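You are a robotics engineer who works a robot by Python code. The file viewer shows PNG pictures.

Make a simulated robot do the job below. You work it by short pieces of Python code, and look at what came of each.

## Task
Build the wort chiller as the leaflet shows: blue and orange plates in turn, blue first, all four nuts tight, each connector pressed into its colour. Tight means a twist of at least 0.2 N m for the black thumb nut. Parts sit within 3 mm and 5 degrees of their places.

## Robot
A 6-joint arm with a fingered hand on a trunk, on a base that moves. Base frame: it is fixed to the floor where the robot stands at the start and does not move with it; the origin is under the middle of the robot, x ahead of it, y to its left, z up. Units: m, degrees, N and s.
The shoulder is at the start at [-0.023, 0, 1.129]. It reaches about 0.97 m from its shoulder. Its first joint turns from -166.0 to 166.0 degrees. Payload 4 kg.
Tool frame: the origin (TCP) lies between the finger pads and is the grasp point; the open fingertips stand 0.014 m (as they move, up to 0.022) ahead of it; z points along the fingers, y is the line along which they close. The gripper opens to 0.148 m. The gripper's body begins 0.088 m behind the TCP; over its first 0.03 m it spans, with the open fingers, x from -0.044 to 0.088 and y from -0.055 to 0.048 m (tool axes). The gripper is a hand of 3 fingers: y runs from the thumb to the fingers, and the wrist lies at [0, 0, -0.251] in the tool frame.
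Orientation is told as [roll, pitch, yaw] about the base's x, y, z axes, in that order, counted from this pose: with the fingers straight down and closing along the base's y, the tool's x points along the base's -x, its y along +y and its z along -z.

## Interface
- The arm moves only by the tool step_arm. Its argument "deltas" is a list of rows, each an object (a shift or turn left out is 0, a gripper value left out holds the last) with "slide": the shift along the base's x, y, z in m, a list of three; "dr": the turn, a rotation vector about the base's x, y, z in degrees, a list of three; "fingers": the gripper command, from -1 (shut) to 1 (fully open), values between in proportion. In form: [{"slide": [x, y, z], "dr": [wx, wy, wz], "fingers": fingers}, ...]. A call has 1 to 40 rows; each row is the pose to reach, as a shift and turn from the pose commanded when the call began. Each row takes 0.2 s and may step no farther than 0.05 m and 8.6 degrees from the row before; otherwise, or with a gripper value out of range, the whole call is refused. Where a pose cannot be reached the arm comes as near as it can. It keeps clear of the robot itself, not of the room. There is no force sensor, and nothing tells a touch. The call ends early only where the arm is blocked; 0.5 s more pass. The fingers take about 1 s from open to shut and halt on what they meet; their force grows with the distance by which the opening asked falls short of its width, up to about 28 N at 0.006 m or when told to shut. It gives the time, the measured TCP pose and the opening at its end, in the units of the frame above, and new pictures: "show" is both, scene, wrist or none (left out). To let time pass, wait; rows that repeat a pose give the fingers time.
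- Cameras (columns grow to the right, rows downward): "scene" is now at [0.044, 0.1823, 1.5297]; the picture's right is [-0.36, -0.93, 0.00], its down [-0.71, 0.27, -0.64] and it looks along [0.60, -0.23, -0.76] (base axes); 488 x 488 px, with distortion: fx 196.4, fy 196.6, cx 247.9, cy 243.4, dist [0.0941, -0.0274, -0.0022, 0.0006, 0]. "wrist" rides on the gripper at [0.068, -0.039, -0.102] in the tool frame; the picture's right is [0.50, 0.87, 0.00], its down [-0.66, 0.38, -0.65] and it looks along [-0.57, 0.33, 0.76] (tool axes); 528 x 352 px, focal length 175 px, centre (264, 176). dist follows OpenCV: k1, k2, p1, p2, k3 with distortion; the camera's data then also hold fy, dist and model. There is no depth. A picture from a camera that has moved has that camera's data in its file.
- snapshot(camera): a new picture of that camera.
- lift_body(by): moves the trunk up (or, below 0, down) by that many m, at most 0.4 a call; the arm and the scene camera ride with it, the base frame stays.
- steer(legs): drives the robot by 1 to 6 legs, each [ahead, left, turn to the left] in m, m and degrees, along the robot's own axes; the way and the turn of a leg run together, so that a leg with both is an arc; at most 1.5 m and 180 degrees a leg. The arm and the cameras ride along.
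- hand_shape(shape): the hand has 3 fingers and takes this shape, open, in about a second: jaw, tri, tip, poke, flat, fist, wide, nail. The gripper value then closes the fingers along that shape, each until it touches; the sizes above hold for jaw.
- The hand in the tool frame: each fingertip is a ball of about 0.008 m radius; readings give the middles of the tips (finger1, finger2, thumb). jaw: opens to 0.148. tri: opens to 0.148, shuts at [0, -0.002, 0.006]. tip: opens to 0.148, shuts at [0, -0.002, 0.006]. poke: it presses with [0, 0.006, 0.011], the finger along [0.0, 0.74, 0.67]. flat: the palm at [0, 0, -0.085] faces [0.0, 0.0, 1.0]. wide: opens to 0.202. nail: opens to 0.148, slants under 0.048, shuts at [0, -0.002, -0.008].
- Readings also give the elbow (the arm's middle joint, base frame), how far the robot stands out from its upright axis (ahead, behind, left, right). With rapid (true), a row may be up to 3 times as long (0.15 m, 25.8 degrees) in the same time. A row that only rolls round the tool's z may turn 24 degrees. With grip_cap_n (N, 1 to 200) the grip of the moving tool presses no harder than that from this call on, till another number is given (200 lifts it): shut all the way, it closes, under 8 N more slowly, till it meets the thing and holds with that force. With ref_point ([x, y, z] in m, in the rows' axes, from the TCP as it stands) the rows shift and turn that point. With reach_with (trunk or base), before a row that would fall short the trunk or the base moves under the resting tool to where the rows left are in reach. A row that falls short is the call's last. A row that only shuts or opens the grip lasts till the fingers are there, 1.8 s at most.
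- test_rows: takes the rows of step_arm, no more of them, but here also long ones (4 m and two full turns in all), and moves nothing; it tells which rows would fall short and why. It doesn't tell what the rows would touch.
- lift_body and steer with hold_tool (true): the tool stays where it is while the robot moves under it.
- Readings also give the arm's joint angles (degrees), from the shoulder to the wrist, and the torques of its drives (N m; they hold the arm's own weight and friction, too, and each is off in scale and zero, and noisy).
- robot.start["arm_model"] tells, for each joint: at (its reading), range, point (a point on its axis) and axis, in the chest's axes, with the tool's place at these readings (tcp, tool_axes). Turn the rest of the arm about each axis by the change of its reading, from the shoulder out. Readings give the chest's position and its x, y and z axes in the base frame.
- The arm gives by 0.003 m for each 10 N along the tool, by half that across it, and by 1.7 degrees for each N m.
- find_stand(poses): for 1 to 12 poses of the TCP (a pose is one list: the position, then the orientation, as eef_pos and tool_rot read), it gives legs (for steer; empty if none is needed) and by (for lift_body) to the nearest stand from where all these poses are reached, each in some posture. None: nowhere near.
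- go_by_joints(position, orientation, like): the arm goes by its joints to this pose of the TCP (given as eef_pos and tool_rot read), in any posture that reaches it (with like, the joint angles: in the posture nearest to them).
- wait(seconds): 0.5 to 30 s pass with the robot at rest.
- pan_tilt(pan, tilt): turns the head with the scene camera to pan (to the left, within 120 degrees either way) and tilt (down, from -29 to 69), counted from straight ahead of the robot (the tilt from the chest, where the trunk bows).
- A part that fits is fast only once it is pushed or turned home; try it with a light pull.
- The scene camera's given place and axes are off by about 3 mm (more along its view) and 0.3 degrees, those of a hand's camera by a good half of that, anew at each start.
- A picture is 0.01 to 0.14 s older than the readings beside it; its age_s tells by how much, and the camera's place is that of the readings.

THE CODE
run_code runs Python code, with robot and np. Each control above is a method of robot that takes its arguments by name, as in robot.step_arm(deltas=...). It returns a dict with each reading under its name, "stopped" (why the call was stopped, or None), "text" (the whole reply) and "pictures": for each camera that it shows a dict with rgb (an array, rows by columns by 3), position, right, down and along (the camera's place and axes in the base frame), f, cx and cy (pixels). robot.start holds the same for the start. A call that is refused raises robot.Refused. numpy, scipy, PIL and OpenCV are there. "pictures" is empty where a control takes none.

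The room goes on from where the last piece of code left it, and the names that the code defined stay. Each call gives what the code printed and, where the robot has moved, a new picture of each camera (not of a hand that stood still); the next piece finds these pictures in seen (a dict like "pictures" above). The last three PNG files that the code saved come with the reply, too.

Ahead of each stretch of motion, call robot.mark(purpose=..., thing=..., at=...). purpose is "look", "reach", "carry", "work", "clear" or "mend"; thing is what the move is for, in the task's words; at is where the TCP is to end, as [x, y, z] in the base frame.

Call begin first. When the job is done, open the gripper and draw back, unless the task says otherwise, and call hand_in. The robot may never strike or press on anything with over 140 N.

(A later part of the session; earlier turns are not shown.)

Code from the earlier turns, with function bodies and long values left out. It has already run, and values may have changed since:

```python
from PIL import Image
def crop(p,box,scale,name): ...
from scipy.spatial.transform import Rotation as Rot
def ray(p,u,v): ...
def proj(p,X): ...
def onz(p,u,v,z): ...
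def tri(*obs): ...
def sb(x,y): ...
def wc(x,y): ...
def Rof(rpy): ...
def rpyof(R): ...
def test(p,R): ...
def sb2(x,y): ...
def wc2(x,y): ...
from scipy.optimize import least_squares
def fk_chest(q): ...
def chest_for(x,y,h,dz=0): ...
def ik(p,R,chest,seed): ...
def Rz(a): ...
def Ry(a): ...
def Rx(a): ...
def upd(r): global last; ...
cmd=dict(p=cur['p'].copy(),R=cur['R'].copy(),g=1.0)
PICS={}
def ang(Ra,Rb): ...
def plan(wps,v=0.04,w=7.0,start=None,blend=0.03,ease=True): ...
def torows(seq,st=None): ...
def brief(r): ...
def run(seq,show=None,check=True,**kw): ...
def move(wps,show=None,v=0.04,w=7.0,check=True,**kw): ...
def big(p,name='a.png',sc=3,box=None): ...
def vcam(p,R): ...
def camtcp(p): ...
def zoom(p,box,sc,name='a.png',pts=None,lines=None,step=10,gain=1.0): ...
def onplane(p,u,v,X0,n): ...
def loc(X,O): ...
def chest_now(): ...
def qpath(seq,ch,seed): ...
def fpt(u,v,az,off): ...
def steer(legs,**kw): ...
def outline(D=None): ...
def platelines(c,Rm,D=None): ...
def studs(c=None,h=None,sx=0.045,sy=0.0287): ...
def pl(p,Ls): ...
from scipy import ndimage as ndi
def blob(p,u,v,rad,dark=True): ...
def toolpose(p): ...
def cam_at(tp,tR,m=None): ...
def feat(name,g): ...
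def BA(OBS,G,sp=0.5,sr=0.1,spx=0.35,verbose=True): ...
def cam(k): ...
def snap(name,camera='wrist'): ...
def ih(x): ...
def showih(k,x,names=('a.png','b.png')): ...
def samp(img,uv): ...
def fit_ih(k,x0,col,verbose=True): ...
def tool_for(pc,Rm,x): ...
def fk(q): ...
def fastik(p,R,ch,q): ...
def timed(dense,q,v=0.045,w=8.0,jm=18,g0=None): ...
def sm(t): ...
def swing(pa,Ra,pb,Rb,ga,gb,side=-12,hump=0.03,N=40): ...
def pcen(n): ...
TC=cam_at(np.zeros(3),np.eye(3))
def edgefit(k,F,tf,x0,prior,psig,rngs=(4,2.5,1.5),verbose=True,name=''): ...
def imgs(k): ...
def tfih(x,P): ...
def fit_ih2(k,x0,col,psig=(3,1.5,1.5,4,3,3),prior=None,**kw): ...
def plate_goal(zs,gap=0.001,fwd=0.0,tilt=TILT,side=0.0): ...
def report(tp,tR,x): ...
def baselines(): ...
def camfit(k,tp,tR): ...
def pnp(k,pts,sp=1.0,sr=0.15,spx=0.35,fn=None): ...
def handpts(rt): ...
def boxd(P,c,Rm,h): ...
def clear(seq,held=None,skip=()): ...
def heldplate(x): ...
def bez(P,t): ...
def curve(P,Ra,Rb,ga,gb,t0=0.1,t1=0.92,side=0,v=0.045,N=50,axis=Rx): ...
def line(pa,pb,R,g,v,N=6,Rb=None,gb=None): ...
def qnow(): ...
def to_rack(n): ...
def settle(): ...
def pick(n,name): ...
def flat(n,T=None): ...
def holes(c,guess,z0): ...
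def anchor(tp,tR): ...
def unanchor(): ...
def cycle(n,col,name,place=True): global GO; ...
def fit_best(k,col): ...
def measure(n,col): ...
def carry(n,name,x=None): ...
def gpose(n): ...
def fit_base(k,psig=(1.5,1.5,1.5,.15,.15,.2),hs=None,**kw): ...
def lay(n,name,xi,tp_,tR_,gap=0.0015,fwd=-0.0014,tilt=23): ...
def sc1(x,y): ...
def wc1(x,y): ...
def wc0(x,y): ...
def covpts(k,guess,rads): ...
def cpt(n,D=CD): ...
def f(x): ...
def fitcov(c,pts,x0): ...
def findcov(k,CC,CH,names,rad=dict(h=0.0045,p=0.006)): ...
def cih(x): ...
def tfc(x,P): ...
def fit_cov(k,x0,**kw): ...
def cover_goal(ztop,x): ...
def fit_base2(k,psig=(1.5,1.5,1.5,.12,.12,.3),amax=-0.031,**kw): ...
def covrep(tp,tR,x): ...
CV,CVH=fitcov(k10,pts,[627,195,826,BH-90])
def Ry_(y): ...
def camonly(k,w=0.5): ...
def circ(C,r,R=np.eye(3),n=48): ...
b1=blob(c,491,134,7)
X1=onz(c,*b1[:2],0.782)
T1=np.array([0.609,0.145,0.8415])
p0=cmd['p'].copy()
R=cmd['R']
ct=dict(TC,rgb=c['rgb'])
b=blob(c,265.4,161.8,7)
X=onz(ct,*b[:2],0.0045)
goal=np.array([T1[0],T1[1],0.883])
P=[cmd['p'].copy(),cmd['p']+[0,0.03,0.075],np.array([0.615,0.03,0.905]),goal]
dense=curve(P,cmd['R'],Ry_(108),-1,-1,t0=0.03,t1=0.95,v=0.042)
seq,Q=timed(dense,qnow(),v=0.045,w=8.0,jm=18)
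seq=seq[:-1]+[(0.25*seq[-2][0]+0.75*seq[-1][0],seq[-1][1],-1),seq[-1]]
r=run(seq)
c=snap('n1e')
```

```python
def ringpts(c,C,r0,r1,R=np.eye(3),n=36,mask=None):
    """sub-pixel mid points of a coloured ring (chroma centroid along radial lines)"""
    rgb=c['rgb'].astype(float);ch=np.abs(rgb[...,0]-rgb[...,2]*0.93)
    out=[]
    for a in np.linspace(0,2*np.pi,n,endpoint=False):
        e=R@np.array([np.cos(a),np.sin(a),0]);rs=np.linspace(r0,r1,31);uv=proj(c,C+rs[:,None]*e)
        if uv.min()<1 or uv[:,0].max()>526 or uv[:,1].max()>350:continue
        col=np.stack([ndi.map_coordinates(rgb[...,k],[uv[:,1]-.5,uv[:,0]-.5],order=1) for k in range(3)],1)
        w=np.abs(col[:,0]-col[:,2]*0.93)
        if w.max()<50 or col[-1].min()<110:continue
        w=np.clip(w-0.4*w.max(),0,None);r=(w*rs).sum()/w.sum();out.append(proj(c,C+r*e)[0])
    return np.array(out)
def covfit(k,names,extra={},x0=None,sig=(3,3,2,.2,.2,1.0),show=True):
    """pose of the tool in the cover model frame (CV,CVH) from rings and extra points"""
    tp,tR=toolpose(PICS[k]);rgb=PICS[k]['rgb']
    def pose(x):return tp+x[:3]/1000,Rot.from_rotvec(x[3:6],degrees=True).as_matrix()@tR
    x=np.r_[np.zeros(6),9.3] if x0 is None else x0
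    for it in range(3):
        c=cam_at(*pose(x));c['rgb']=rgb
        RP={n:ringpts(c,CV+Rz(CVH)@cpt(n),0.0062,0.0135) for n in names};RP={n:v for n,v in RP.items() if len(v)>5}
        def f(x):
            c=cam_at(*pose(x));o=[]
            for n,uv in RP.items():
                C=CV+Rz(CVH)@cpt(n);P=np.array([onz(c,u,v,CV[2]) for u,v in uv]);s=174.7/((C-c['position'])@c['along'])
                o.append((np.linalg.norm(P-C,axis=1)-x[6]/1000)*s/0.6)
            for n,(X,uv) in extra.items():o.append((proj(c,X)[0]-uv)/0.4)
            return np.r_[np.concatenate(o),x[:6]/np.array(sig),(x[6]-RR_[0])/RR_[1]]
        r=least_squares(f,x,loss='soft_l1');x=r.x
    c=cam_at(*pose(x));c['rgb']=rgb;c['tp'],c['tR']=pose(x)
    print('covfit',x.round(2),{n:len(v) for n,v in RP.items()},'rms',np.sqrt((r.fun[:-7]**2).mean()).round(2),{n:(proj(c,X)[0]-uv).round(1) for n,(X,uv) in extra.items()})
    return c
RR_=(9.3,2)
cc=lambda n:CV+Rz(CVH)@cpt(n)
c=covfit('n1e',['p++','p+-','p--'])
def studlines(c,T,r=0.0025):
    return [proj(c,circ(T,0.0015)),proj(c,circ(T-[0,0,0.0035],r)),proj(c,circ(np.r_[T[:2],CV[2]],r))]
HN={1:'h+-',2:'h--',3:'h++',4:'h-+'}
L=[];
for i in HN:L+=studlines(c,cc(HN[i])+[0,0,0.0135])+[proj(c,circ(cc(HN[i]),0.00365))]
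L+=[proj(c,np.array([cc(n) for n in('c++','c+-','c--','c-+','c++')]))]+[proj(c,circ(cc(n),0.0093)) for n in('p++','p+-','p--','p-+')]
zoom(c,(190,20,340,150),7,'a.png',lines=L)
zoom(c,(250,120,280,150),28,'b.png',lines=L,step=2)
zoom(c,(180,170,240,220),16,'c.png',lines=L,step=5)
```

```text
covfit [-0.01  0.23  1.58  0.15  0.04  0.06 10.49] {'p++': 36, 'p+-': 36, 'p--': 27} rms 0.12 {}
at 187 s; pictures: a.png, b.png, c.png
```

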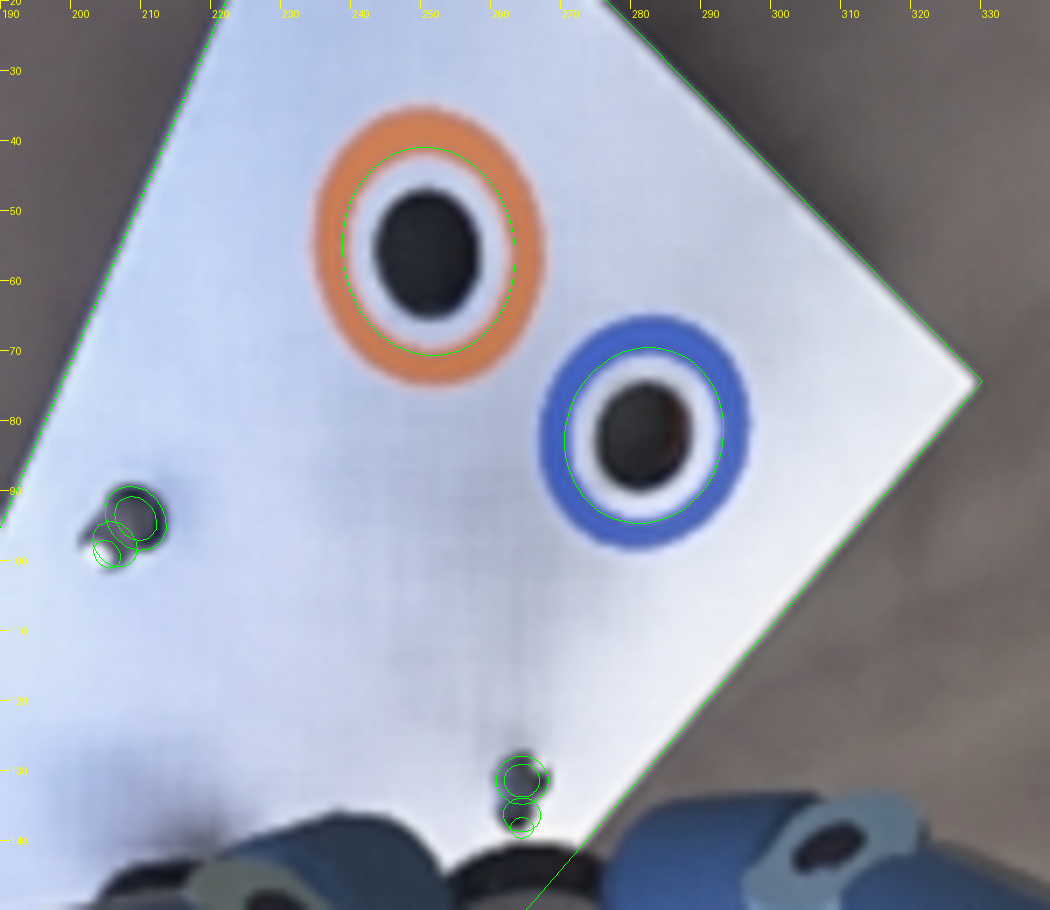

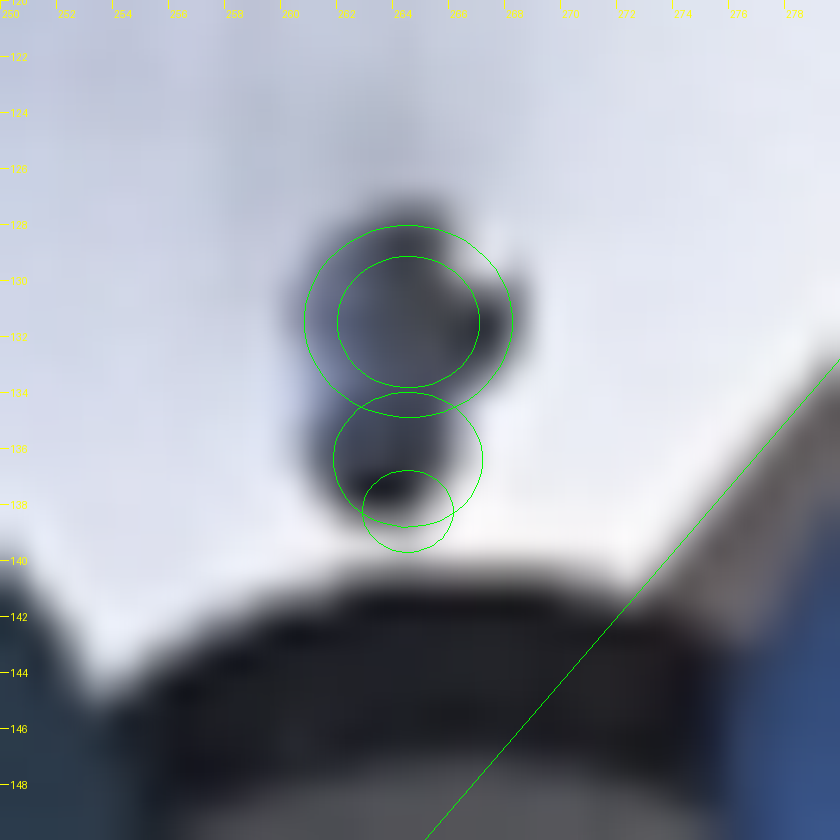

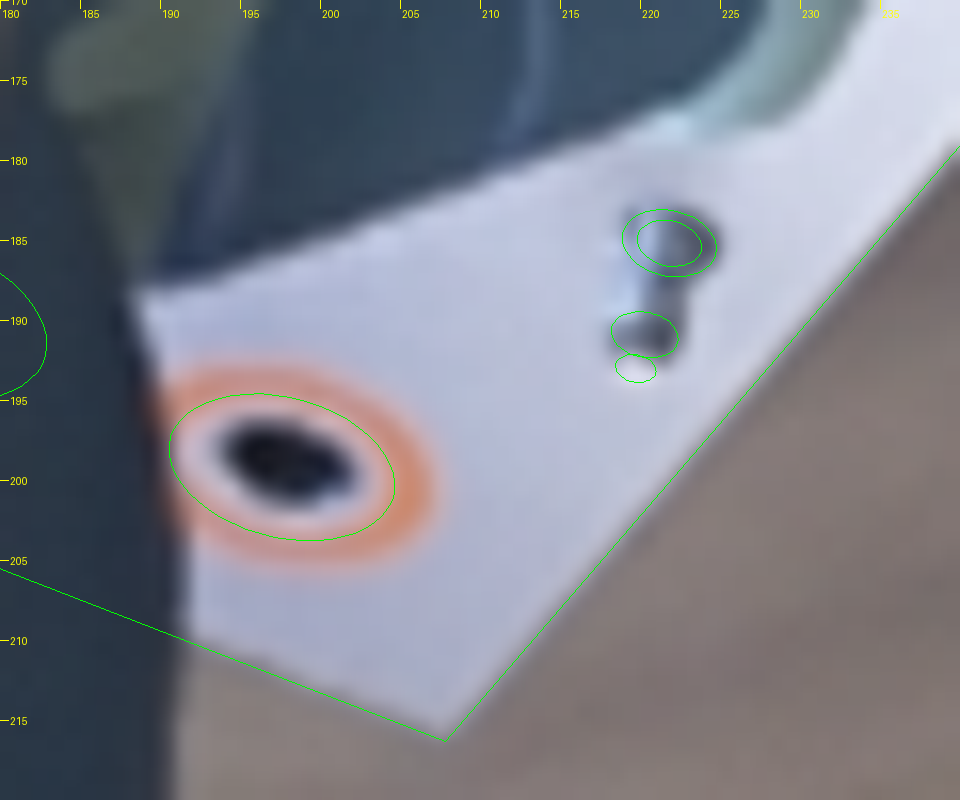

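```python
RR_=(10.5,0.1)
cN=covfit('n1e',['p++','p+-','p--']);cK=covfit('k11',['p++','p+-','p--','p-+'])
def drawst(c,off,dz=0.0135):
    L=[]
    for i in HN:L+=studlines(c,cc(HN[i])+off+[0,0,dz])+[proj(c,circ(cc(HN[i]),0.00365))]
    return L
L=drawst(cK,np.zeros(3))
u,v=proj(cK,cc(HN[1]))[0].astype(int);zoom(cK,(u-14,v-10,u+14,v+16),28,'a.png',lines=L,step=2)
u,v=proj(cK,cc(HN[2]))[0].astype(int);zoom(cK,(u-14,v-10,u+14,v+16),28,'b.png',lines=L,step=2)
u,v=proj(cN,cc(HN[3]))[0].astype(int);zoom(cN,(u-14,v-10,u+14,v+16),28,'c.png',lines=drawst(cN,np.zeros(3)),step=2)
```

```text
covfit [-0.01  0.23  1.6   0.15  0.04  0.06 10.49] {'p++': 36, 'p+-': 36, 'p--': 27} rms 0.12 {}
covfit [-0.55 -0.12  0.58  0.02  0.03 -0.04 10.48] {'p++': 18, 'p+-': 36, 'p--': 36, 'p-+': 18} rms 0.13 {}
at 187 s; pictures: a.png, b.png, c.png
```

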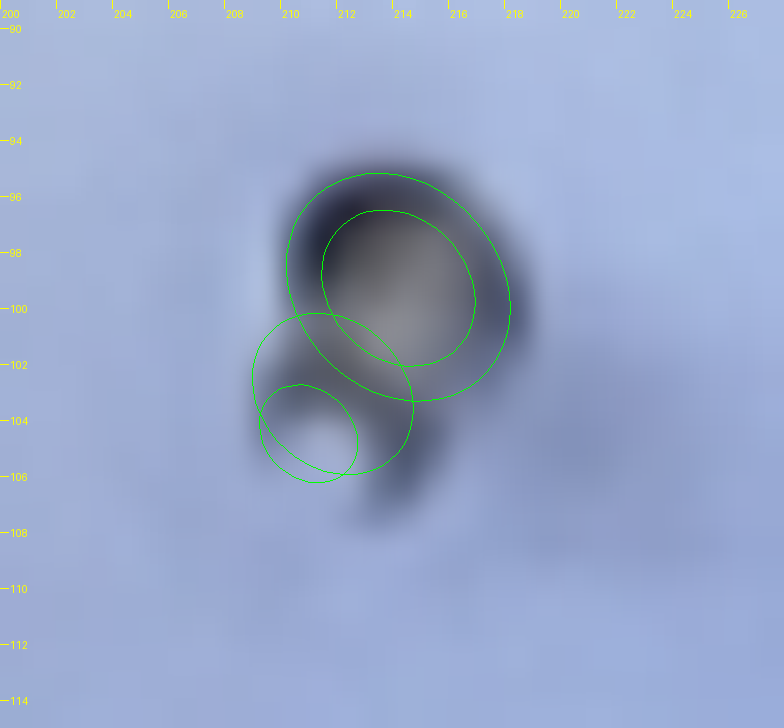

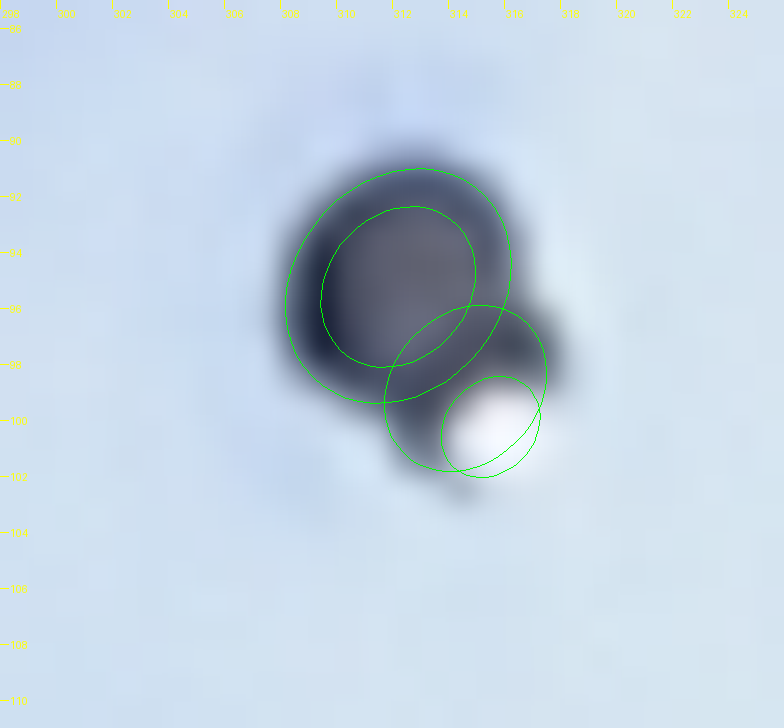

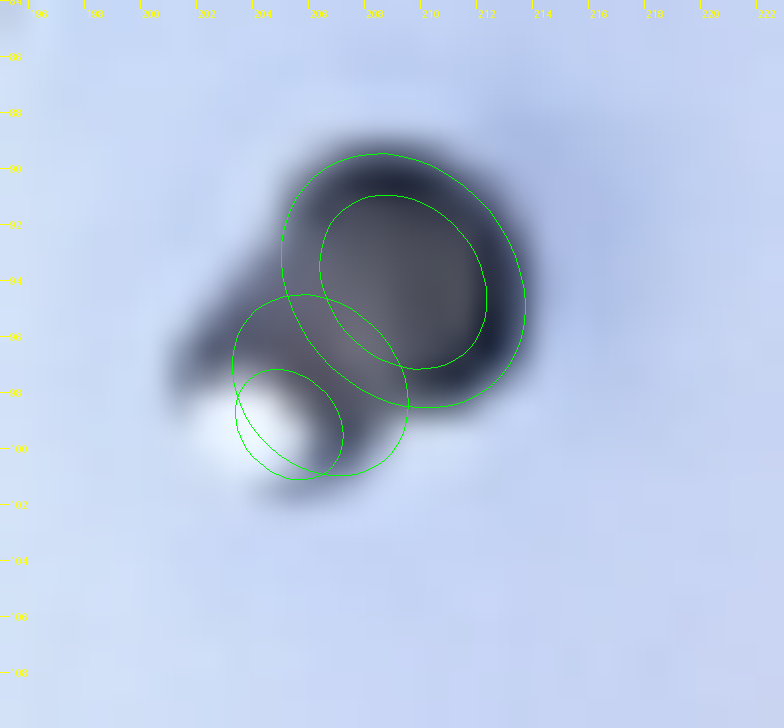

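```python
X,res=tri((cN,263.6,136.2),(cK,212.4,104.6));print('t1',((X-cc(HN[1]))*1000).round(2),res)
X2,res=tri((cN,220.0,191.2),(cK,315.1,99.6));print('t2',((X2-cc(HN[2]))*1000).round(2),res)
for h in(0.009,0.010,0.011,0.012):
    print(h,[((onz(c_,u,v,CV[2]+h)-cc(HN[i]))[:2]*1000).round(2) for c_,i,u,v in((cN,1,263.6,136.2),(cK,1,212.4,104.6),(cN,2,220,191.2),(cK,2,315.1,99.6),(cN,3,204.6,98.6))])
ct=dict(TC,rgb=cN['rgb']);b=blob(cN,266,162,7);print(b,[(onz(ct,*b[:2],z)*1000).round(2) for z in(0.004,0.0045,0.005)])
print(cN['tp'],rpyof(cN['tR']),cmd['p'],cc(HN[1]))
```

```text
t1 [ 1.02  0.43 10.45] [0.0001, 0.0001]
t2 [ 0.26  0.33 10.48] [0.0001, 0.0001]
0.009 [array([0.4 , 0.87]), array([1.65, 0.19]), array([-0.57,  1.59]), array([0.76, 0.96]), array([0.63, 2.08])]
0.01 [array([0.79, 0.51]), array([1.26, 0.41]), array([-0.05,  0.63]), array([0.49, 0.63]), array([0.63, 1.63])]
0.011 [array([1.18, 0.15]), array([0.87, 0.63]), array([ 0.47, -0.33]), array([0.22, 0.29]), array([0.64, 1.19])]
0.012 [array([ 1.57, -0.21]), array([0.47, 0.85]), array([ 1.  , -1.28]), array([-0.06, -0.05]), array([0.65, 0.74])]
(np.float64(266.11), np.float64(161.94), np.float64(49.9)) [array([0.78, 1.79, 4.  ]), array([0.47, 1.97, 4.5 ]), array([0.16, 2.16, 5.  ])]
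[0.6088 0.1448 0.8837] [ -0.0929  -0.1841 108.1419] [0.609 0.145 0.883] [0.6076 0.1449 0.8284]
at 187 s; pictures: none, as the robot has not moved
```

```python
SOFF={1:np.array([1.0,0.45,0]),2:np.array([0.2,0.35,0]),3:np.array([0.8,1.2,0]),4:np.array([0.05,0.95,0])}
def stud(i):return cc(HN[i])+SOFF[i]/1000
def report(k,c):
    p=PICS[k];a=camtcp(p)[0]
    print(k,'fit-cam',((c['tp']-a)*1000).round(1),'fit-eef',((c['tp']-p['tp'])*1000).round(1),'fit-cmd',((c['tp']-p['cp'])*1000).round(1),'rot',rpyof(c['tR']).round(2))
report('n1e',cN);report('k11',cK)
for k in('k9',):
    c_=covfit(k,['p++','p+-','p--','p-+']);report(k,c_)
print([stud(i).round(4) for i in HN])
```

```text
n1e fit-cam [ 0.5 -0.2  1.6] fit-eef [-0.2  1.1  2.4] fit-cmd [-0.2 -0.2  0.7] rot [ -0.09  -0.18 108.14]
k11 fit-cam [-0.2  0.5  0.6] fit-eef [0.4 0.5 1.1] fit-cmd [-1.8 -1.4  0. ] rot [  0.73  -0.58 -20.22]
covfit [-0.91  0.18  1.54  0.03  0.01  0.01 10.49] {'p+-': 32, 'p--': 36, 'p-+': 18} rms 0.12 {}
k9 fit-cam [-1.4  1.1  0.5] fit-eef [-0.1 -0.3  1. ] fit-cmd [-1.2 -0.3  3.2] rot [  0.8   -0.67 -20.17]
[array([0.6086, 0.1453, 0.8284]), array([0.5892, 0.234 , 0.8284]), array([0.6657, 0.1581, 0.8284]), array([0.6463, 0.2467, 0.8284])]
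at 187 s; pictures: none, as the robot has not moved
```

```python
FO=np.array([-0.0003,0.00045,0.0012]);anchor(cmd['p']+FO,cmd['R'])
NO=np.array([0.00053,0.00193,0])
def onstud(i,yaw,z,no=None,d=np.zeros(3)):
    R=Ry_(yaw);p=stud(i)+d-R@(NO if no is None else no);p[2]=z;return p,R
seq=[(*onstud(1,108,z),-1.0) for z in(0.876,0.867,0.861,0.8575,0.8555,0.854)]
r=run(seq);print(r['fingertips'],r['joint torques'])
def look(k,names=('p++','p+-','p--','p-+'),i=None):
    snap(k);c=covfit(k,list(names));report(k,c);return c
c=look('n1f');b=blob(c,266,162,7);print(b,'cmd',cmd['p'],'fit',c['tp'])
zoom(c,(224,110,304,190),12,'a.png',gain=1.3)
```

```text
t=188.3 p=[0.6113, 0.1444, 0.8545] rot=[-0.1, -0.1, 108.2] gap=0.0218 q=[-40.3, 49.7, 0.0, 77.3, -6.4, 47.4, -159.1] stopped=None err mm [ 1.  -2.   0.5] deg 0.24
[[0.0161, 0.0097, 0.0061], [-0.0158, 0.0099, 0.0052], [0.0, -0.0172, 0.0044]] [-2.48, -22.81, -0.76, -5.99, 0.05, -0.02, -0.09]
covfit [ 0.03  0.4  -0.09  0.07  0.01  0.02 10.52] {'p++': 36, 'p+-': 36, 'p--': 19} rms 0.09 {}
n1f fit-cam [0.4 0.5 0.5] fit-eef [-0.7  1.4 -0.7] fit-cmd [ 0.3 -0.6 -0.2] rot [ -0.09  -0.16 108.1 ]
(np.float64(266.18), np.float64(162.23), np.float64(46.5)) cmd [0.6103 0.1464 0.854 ] fit [0.6106 0.1458 0.8538]
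at 188 s; pictures: scene, wrist, a.png
```

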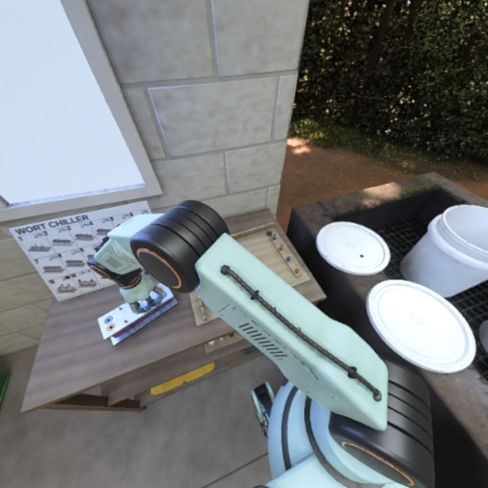

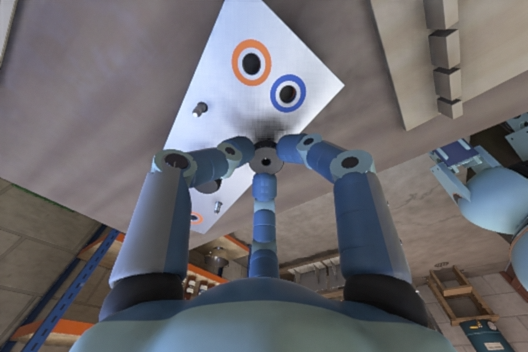

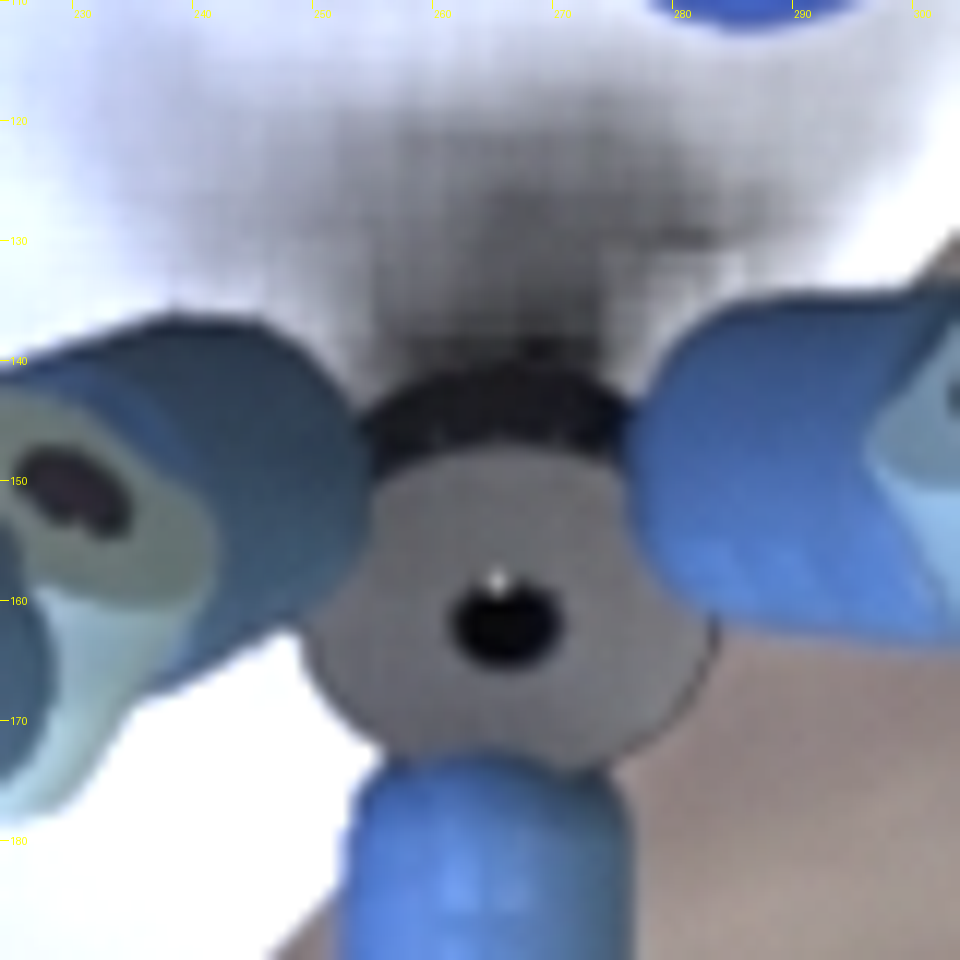

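```python
robot.mark(purpose='work',thing='black thumb nut',at=[0.609,0.145,0.843])
ys=[100,84,64,42,20,-2,-24,-42,-52];zs=[0.8532,0.8525,0.852,0.8517,0.8515,0.8514,0.8513,0.8512,0.8512]
seq=[(*onstud(1,y,z),-1.0) for y,z in zip(ys,zs)]
r=run(seq,check=False,rapid=True);print(r['fingertips'],r['joint torques'])
c=look('n1g');b=blob(c,266,162,7);print(b,'cmd',cmd['p'],'fit',c['tp'])
zoom(c,(224,110,304,190),12,'a.png',gain=1.3)
```

```text
t=190.6 p=[0.6076, 0.1429, 0.8507] rot=[0.0, -0.1, -51.9] gap=0.0217 q=[-40.3, 49.6, 0.0, 78.3, -6.7, 46.7, 1.3] stopped=None err mm [ 0.2 -0.8 -0.5] deg 0.14
[[0.0161, 0.0097, 0.0061], [-0.0158, 0.0099, 0.0052], [-0.0001, -0.017, 0.0046]] [-2.07, -22.04, -0.82, -5.65, 0.09, 0.36, -0.09]
covfit [-0.55 -0.08  0.35 -0.08  0.09  0.04 10.51] {'p++': 15, 'p+-': 29, 'p--': 36, 'p-+': 36} rms 0.16 {}
n1g fit-cam [-0.   0.4  1.3] fit-eef [-0.9  0.1  0.1] fit-cmd [-0.7 -0.7 -0.4] rot [ -0.12  -0.05 -51.94]
(np.float64(266.69), np.float64(162.87), np.float64(40.3)) cmd [0.6074 0.1437 0.8512] fit [0.6067 0.143  0.8508]
at 191 s; pictures: scene, wrist, a.png
```

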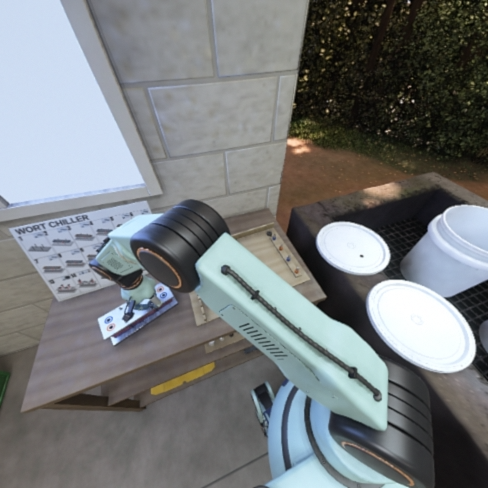

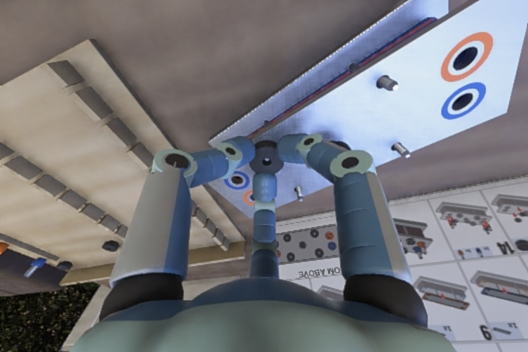

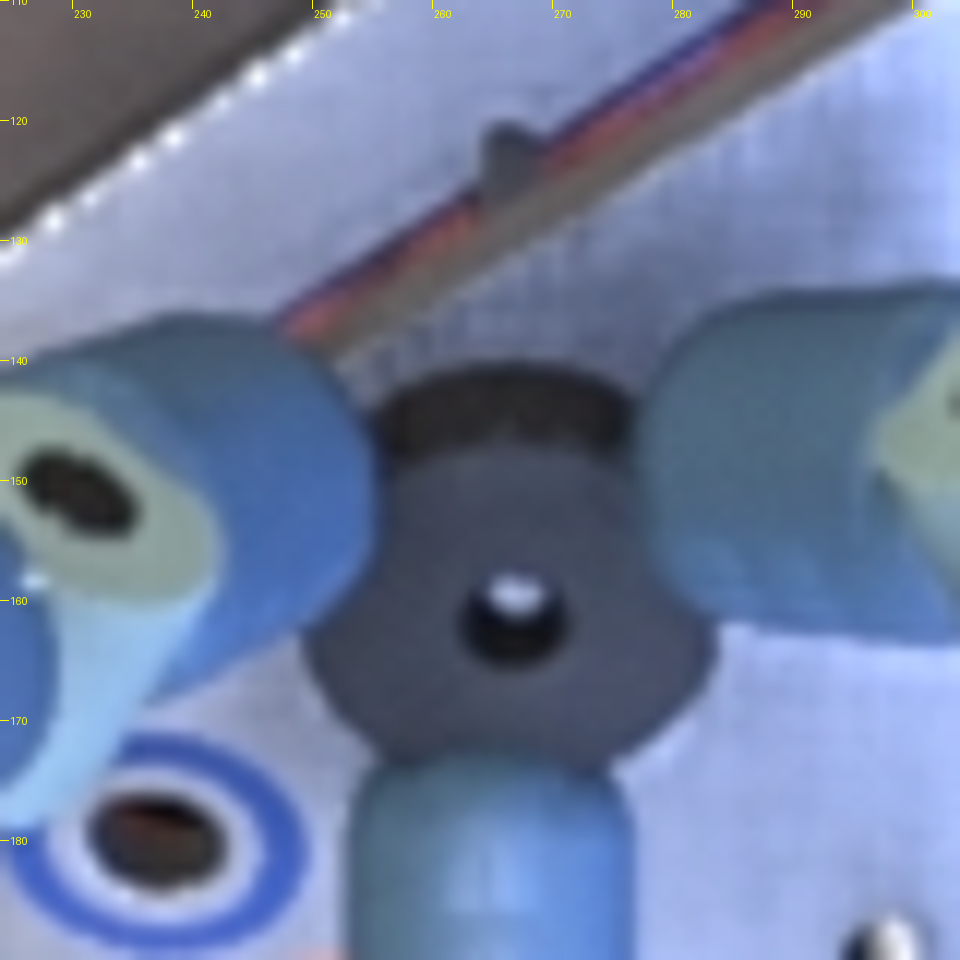

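```python
def sl2(c,i,hs=((0,.0028),(0.0105,.0028),(0.0152,.0015))):
    return [proj(c,circ(stud(i)+[0,0,h],r)) for h,r in hs]
L=sl2(c,2)+sl2(c,4)+sl2(c,3)
zoom(c,(368,65,412,101),20,'a.png',lines=L,step=4);zoom(c,(382,132,426,168),20,'b.png',lines=L,step=4)
zoom(c,(280,175,324,211),20,'c.png',lines=L,step=4)
```

```text
at 191 s; pictures: a.png, b.png, c.png
```

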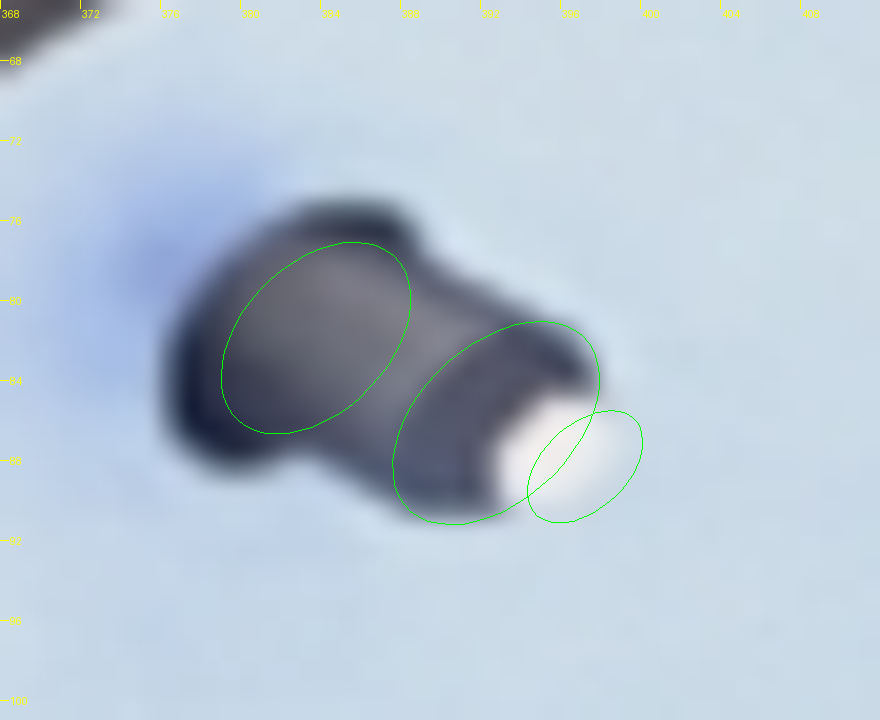

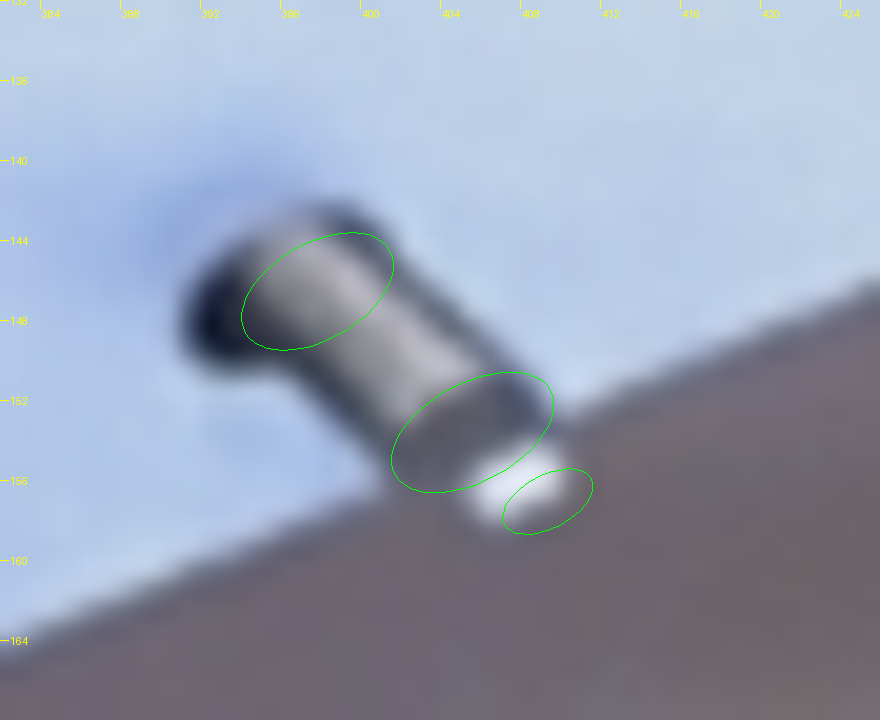

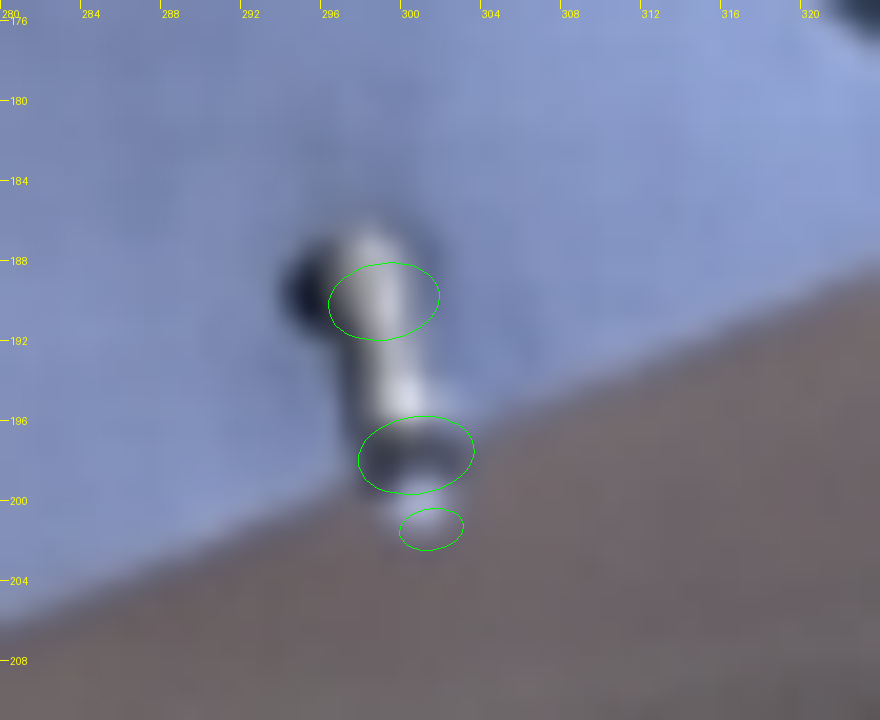

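```python
ys=[-62,-82,-104,-126,-148,-170,-192,-208,-216];zs=[0.8512,0.8512,0.851,0.850,0.849,0.8485,0.8482,0.8481,0.848]
seq=[(*onstud(1,y,z),-1.0) for y,z in zip(ys,zs)]
r=run(seq,check=False,rapid=True);print(r['fingertips'],r['joint torques'])
c=look('n1h');print('cmd',cmd['p'],'fit',c['tp'])
zoom(c,(224,110,304,190),12,'a.png',gain=1.3)
```

```text
t=192.7 p=[0.611, 0.1471, 0.8478] rot=[-0.1, -0.2, 144.3] gap=0.0215 q=[-40.3, 50.3, 0.0, 77.2, -6.3, 46.9, 164.9] stopped=None err mm [ 1.7 -0.1 -0.2] deg 0.37
[[0.0161, 0.0097, 0.0061], [-0.0158, 0.0099, 0.0052], [0.0002, -0.0175, 0.0058]] [-2.73, -22.81, -0.6, -5.34, -0.02, 0.12, -0.05]
covfit [-0.23  0.4   0.56  0.17  0.03 -0.05 10.5 ] {'p++': 36, 'p+-': 30, 'p--': 36, 'p-+': 36} rms 0.12 {}
n1h fit-cam [0.6 1.  1.2] fit-eef [-1.5  0.1  0.3] fit-cmd [0.2 0.1 0.1] rot [ -0.2   -0.23 144.07]
cmd [0.6093 0.1472 0.848 ] fit [0.6095 0.1472 0.8481]
at 193 s; pictures: scene, wrist, a.png
```

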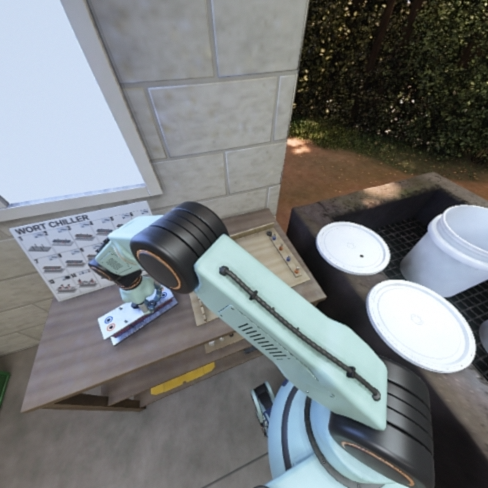

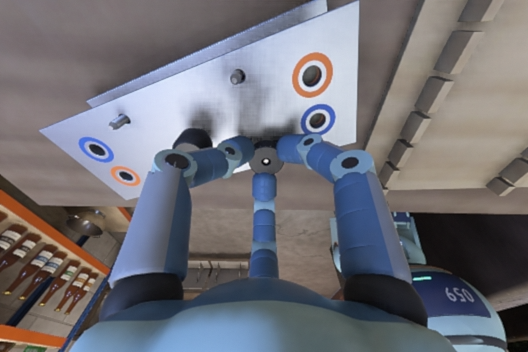

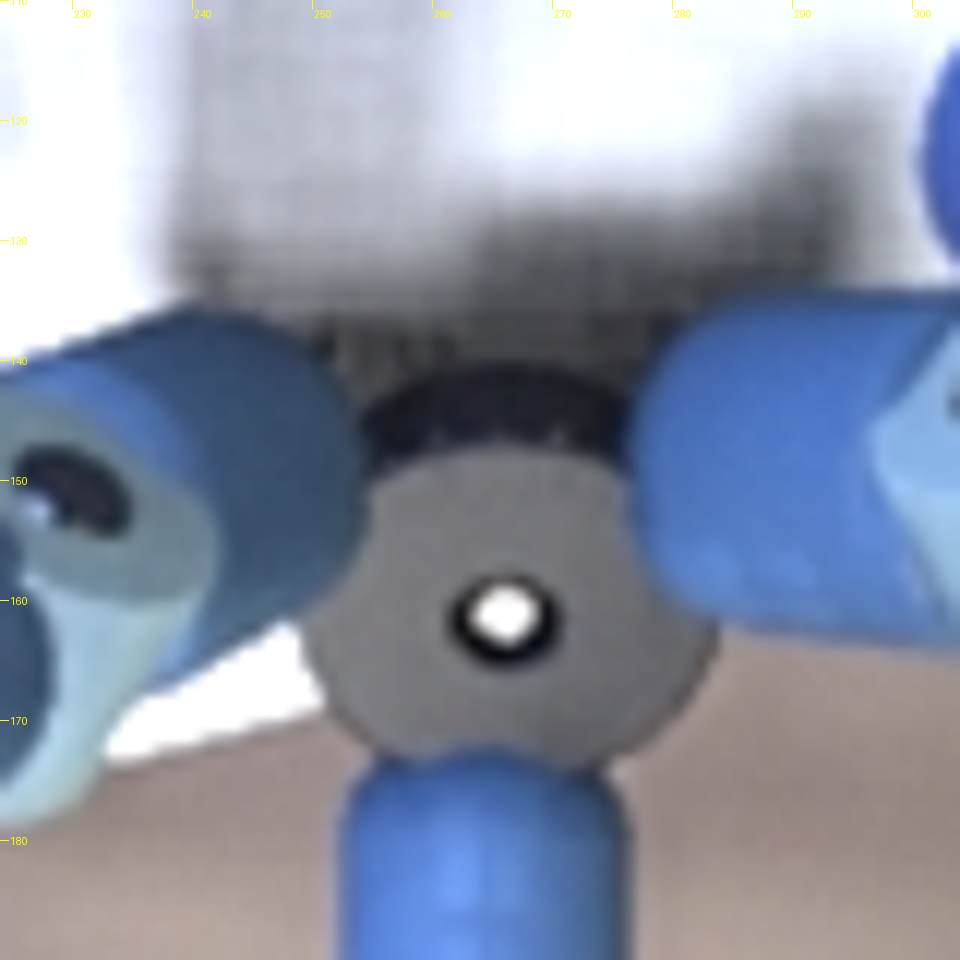

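```python
NO2=np.array([0.00035,0.0012,0])
seq=[(*onstud(1,-216,0.848),-0.6)]+[(*onstud(1,y,z,NO2),-0.6) for y,z in zip([-206,-184,-160,-136,-116,-105],[0.850,0.8515,0.8515,0.850,0.8485,0.848])]
r=run(seq,check=False,rapid=True);print(r['fingertips'],r['joint torques'])
c=look('n1i');print('cmd',cmd['p'],'fit',c['tp'])
def nutlines(c,i,h):
    C=stud(i)+[0,0,h+0.010];return [proj(c,circ(C,0.013)),proj(c,circ(C-[0,0,0.010],0.013)),proj(c,circ(C,0.0033)),proj(c,circ(stud(i)+[0,0,0.0135],0.0015))]
zoom(c,(234,125,298,189),14,'a.png',gain=1.3,lines=nutlines(c,1,0.005))
```

```text
t=195.2 p=[0.6075, 0.1443, 0.8491] rot=[0.2, 0.1, -104.8] gap=0.0308 q=[-40.3, 49.8, 0.0, 78.2, -6.8, 46.5, 54.3] stopped=None err mm [ 0.1 -1.   1.1] deg 0.3
[[0.0201, 0.0118, 0.0061], [-0.0197, 0.0109, 0.006], [-0.0002, -0.0223, 0.0056]] [-3.0, -22.14, -0.57, -5.97, 0.1, 0.14, -0.08]
covfit [-0.63 -0.06  0.89 -0.02 -0.    0.12 10.45] {'p++': 36, 'p+-': 17} rms 0.12 {}
n1i fit-cam [-0.1  0.6  1.3] fit-eef [-1.   0.1  0.2] fit-cmd [-0.9 -0.9  1.3] rot [   0.14   -0.   -104.76]
cmd [0.6074 0.1453 0.848 ] fit [0.6065 0.1444 0.8493]
at 195 s; pictures: scene, wrist, a.png
```

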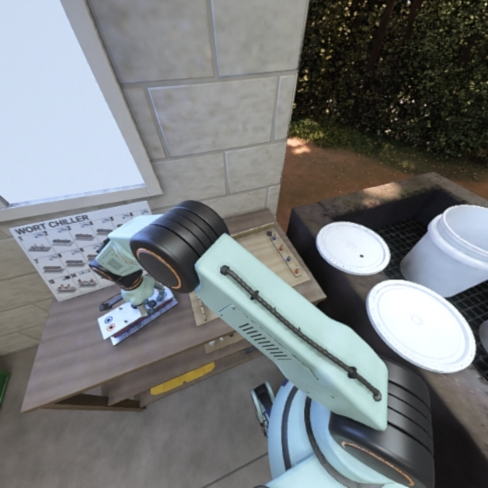

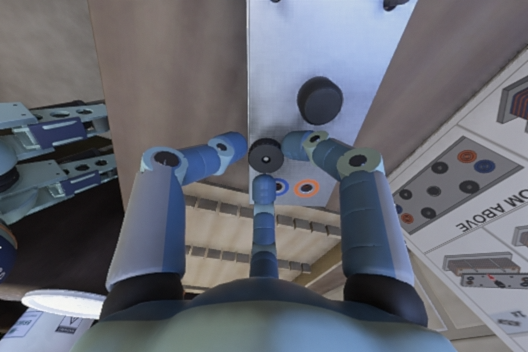

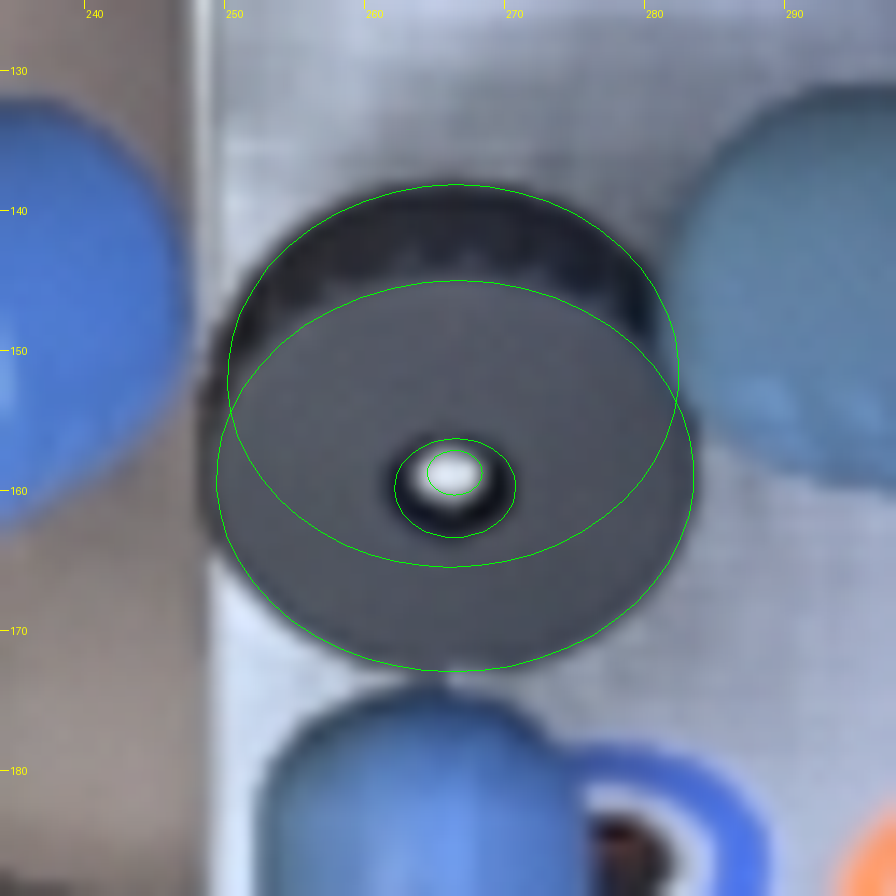

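```python
L=[proj(c,circ(CV+[0,0,0.025],0.011)),proj(c,circ(CV,0.011))]+[proj(c,np.array([cc(n) for n in('c++','c+-')]))]
zoom(c,(280,60,360,140),10,'b.png',gain=1.3,lines=L)
seq=[(*onstud(1,-105,0.8475,NO2),-1.0)]
r=run(seq,check=False);c=look('n1j');print('cmd',cmd['p'],'fit',c['tp'],r['fingertips'])
seq=[(*onstud(1,y,z,NO2),-1.0) for y,z in zip([-116,-138,-162,-186,-208,-220],[0.847,0.8463,0.8457,0.8453,0.845,0.845])]
r=run(seq,check=False,rapid=True);print(r['fingertips'],r['joint torques'])
c=look('n1k');print('cmd',cmd['p'],'fit',c['tp'])
zoom(c,(234,125,298,189),14,'a.png',gain=1.3,lines=nutlines(c,1,0.005))
```

```text
t=196.1 p=[0.608, 0.1436, 0.8477] rot=[0.1, 0.0, -105.0] gap=0.0228 q=[-40.3, 49.9, 0.0, 78.1, -6.8, 46.5, 54.5] stopped=None err mm [ 0.6 -1.7  0.2] deg 0.1
covfit [-0.66  0.41  0.74 -0.02  0.    0.12 10.45] {'p++': 36, 'p+-': 17} rms 0.18 {}
n1j fit-cam [0.  0.4 1.3] fit-eef [-1.3  1.3  0.4] fit-cmd [-0.7 -0.4  0.6] rot [   0.07   -0.04 -104.9 ]
cmd [0.6074 0.1453 0.8475] fit [0.6067 0.1449 0.8481] [[0.0163, 0.0099, 0.0061], [-0.0149, 0.0087, 0.005], [-0.0002, -0.0169, 0.0053]]
t=197.7 p=[0.6091, 0.1447, 0.847] rot=[-0.2, -0.2, 139.9] gap=0.0229 q=[-40.2, 50.3, 0.0, 77.5, -6.2, 46.5, 169.1] stopped=None err mm [-0.  -1.8  2. ] deg 0.3
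[[0.0171, 0.0099, 0.0054], [-0.0149, 0.0087, 0.005], [-0.0002, -0.0169, 0.0053]] [-1.22, -20.3, -0.85, -5.23, -0.25, -0.11, -0.08]
covfit [-0.4   0.91  0.51  0.24  0.05 -0.04 10.51] {'p++': 36, 'p+-': 33, 'p--': 35, 'p-+': 36} rms 0.47 {}
n1k fit-cam [-0.1  1.   0.4] fit-eef [-0.5  1.8 -0.4] fit-cmd [-0.6  0.   1.6] rot [ -0.28  -0.3  139.86]
cmd [0.6091 0.1465 0.845 ] fit [0.6086 0.1465 0.8466]
at 198 s; pictures: scene, wrist, b.png, a.png
```

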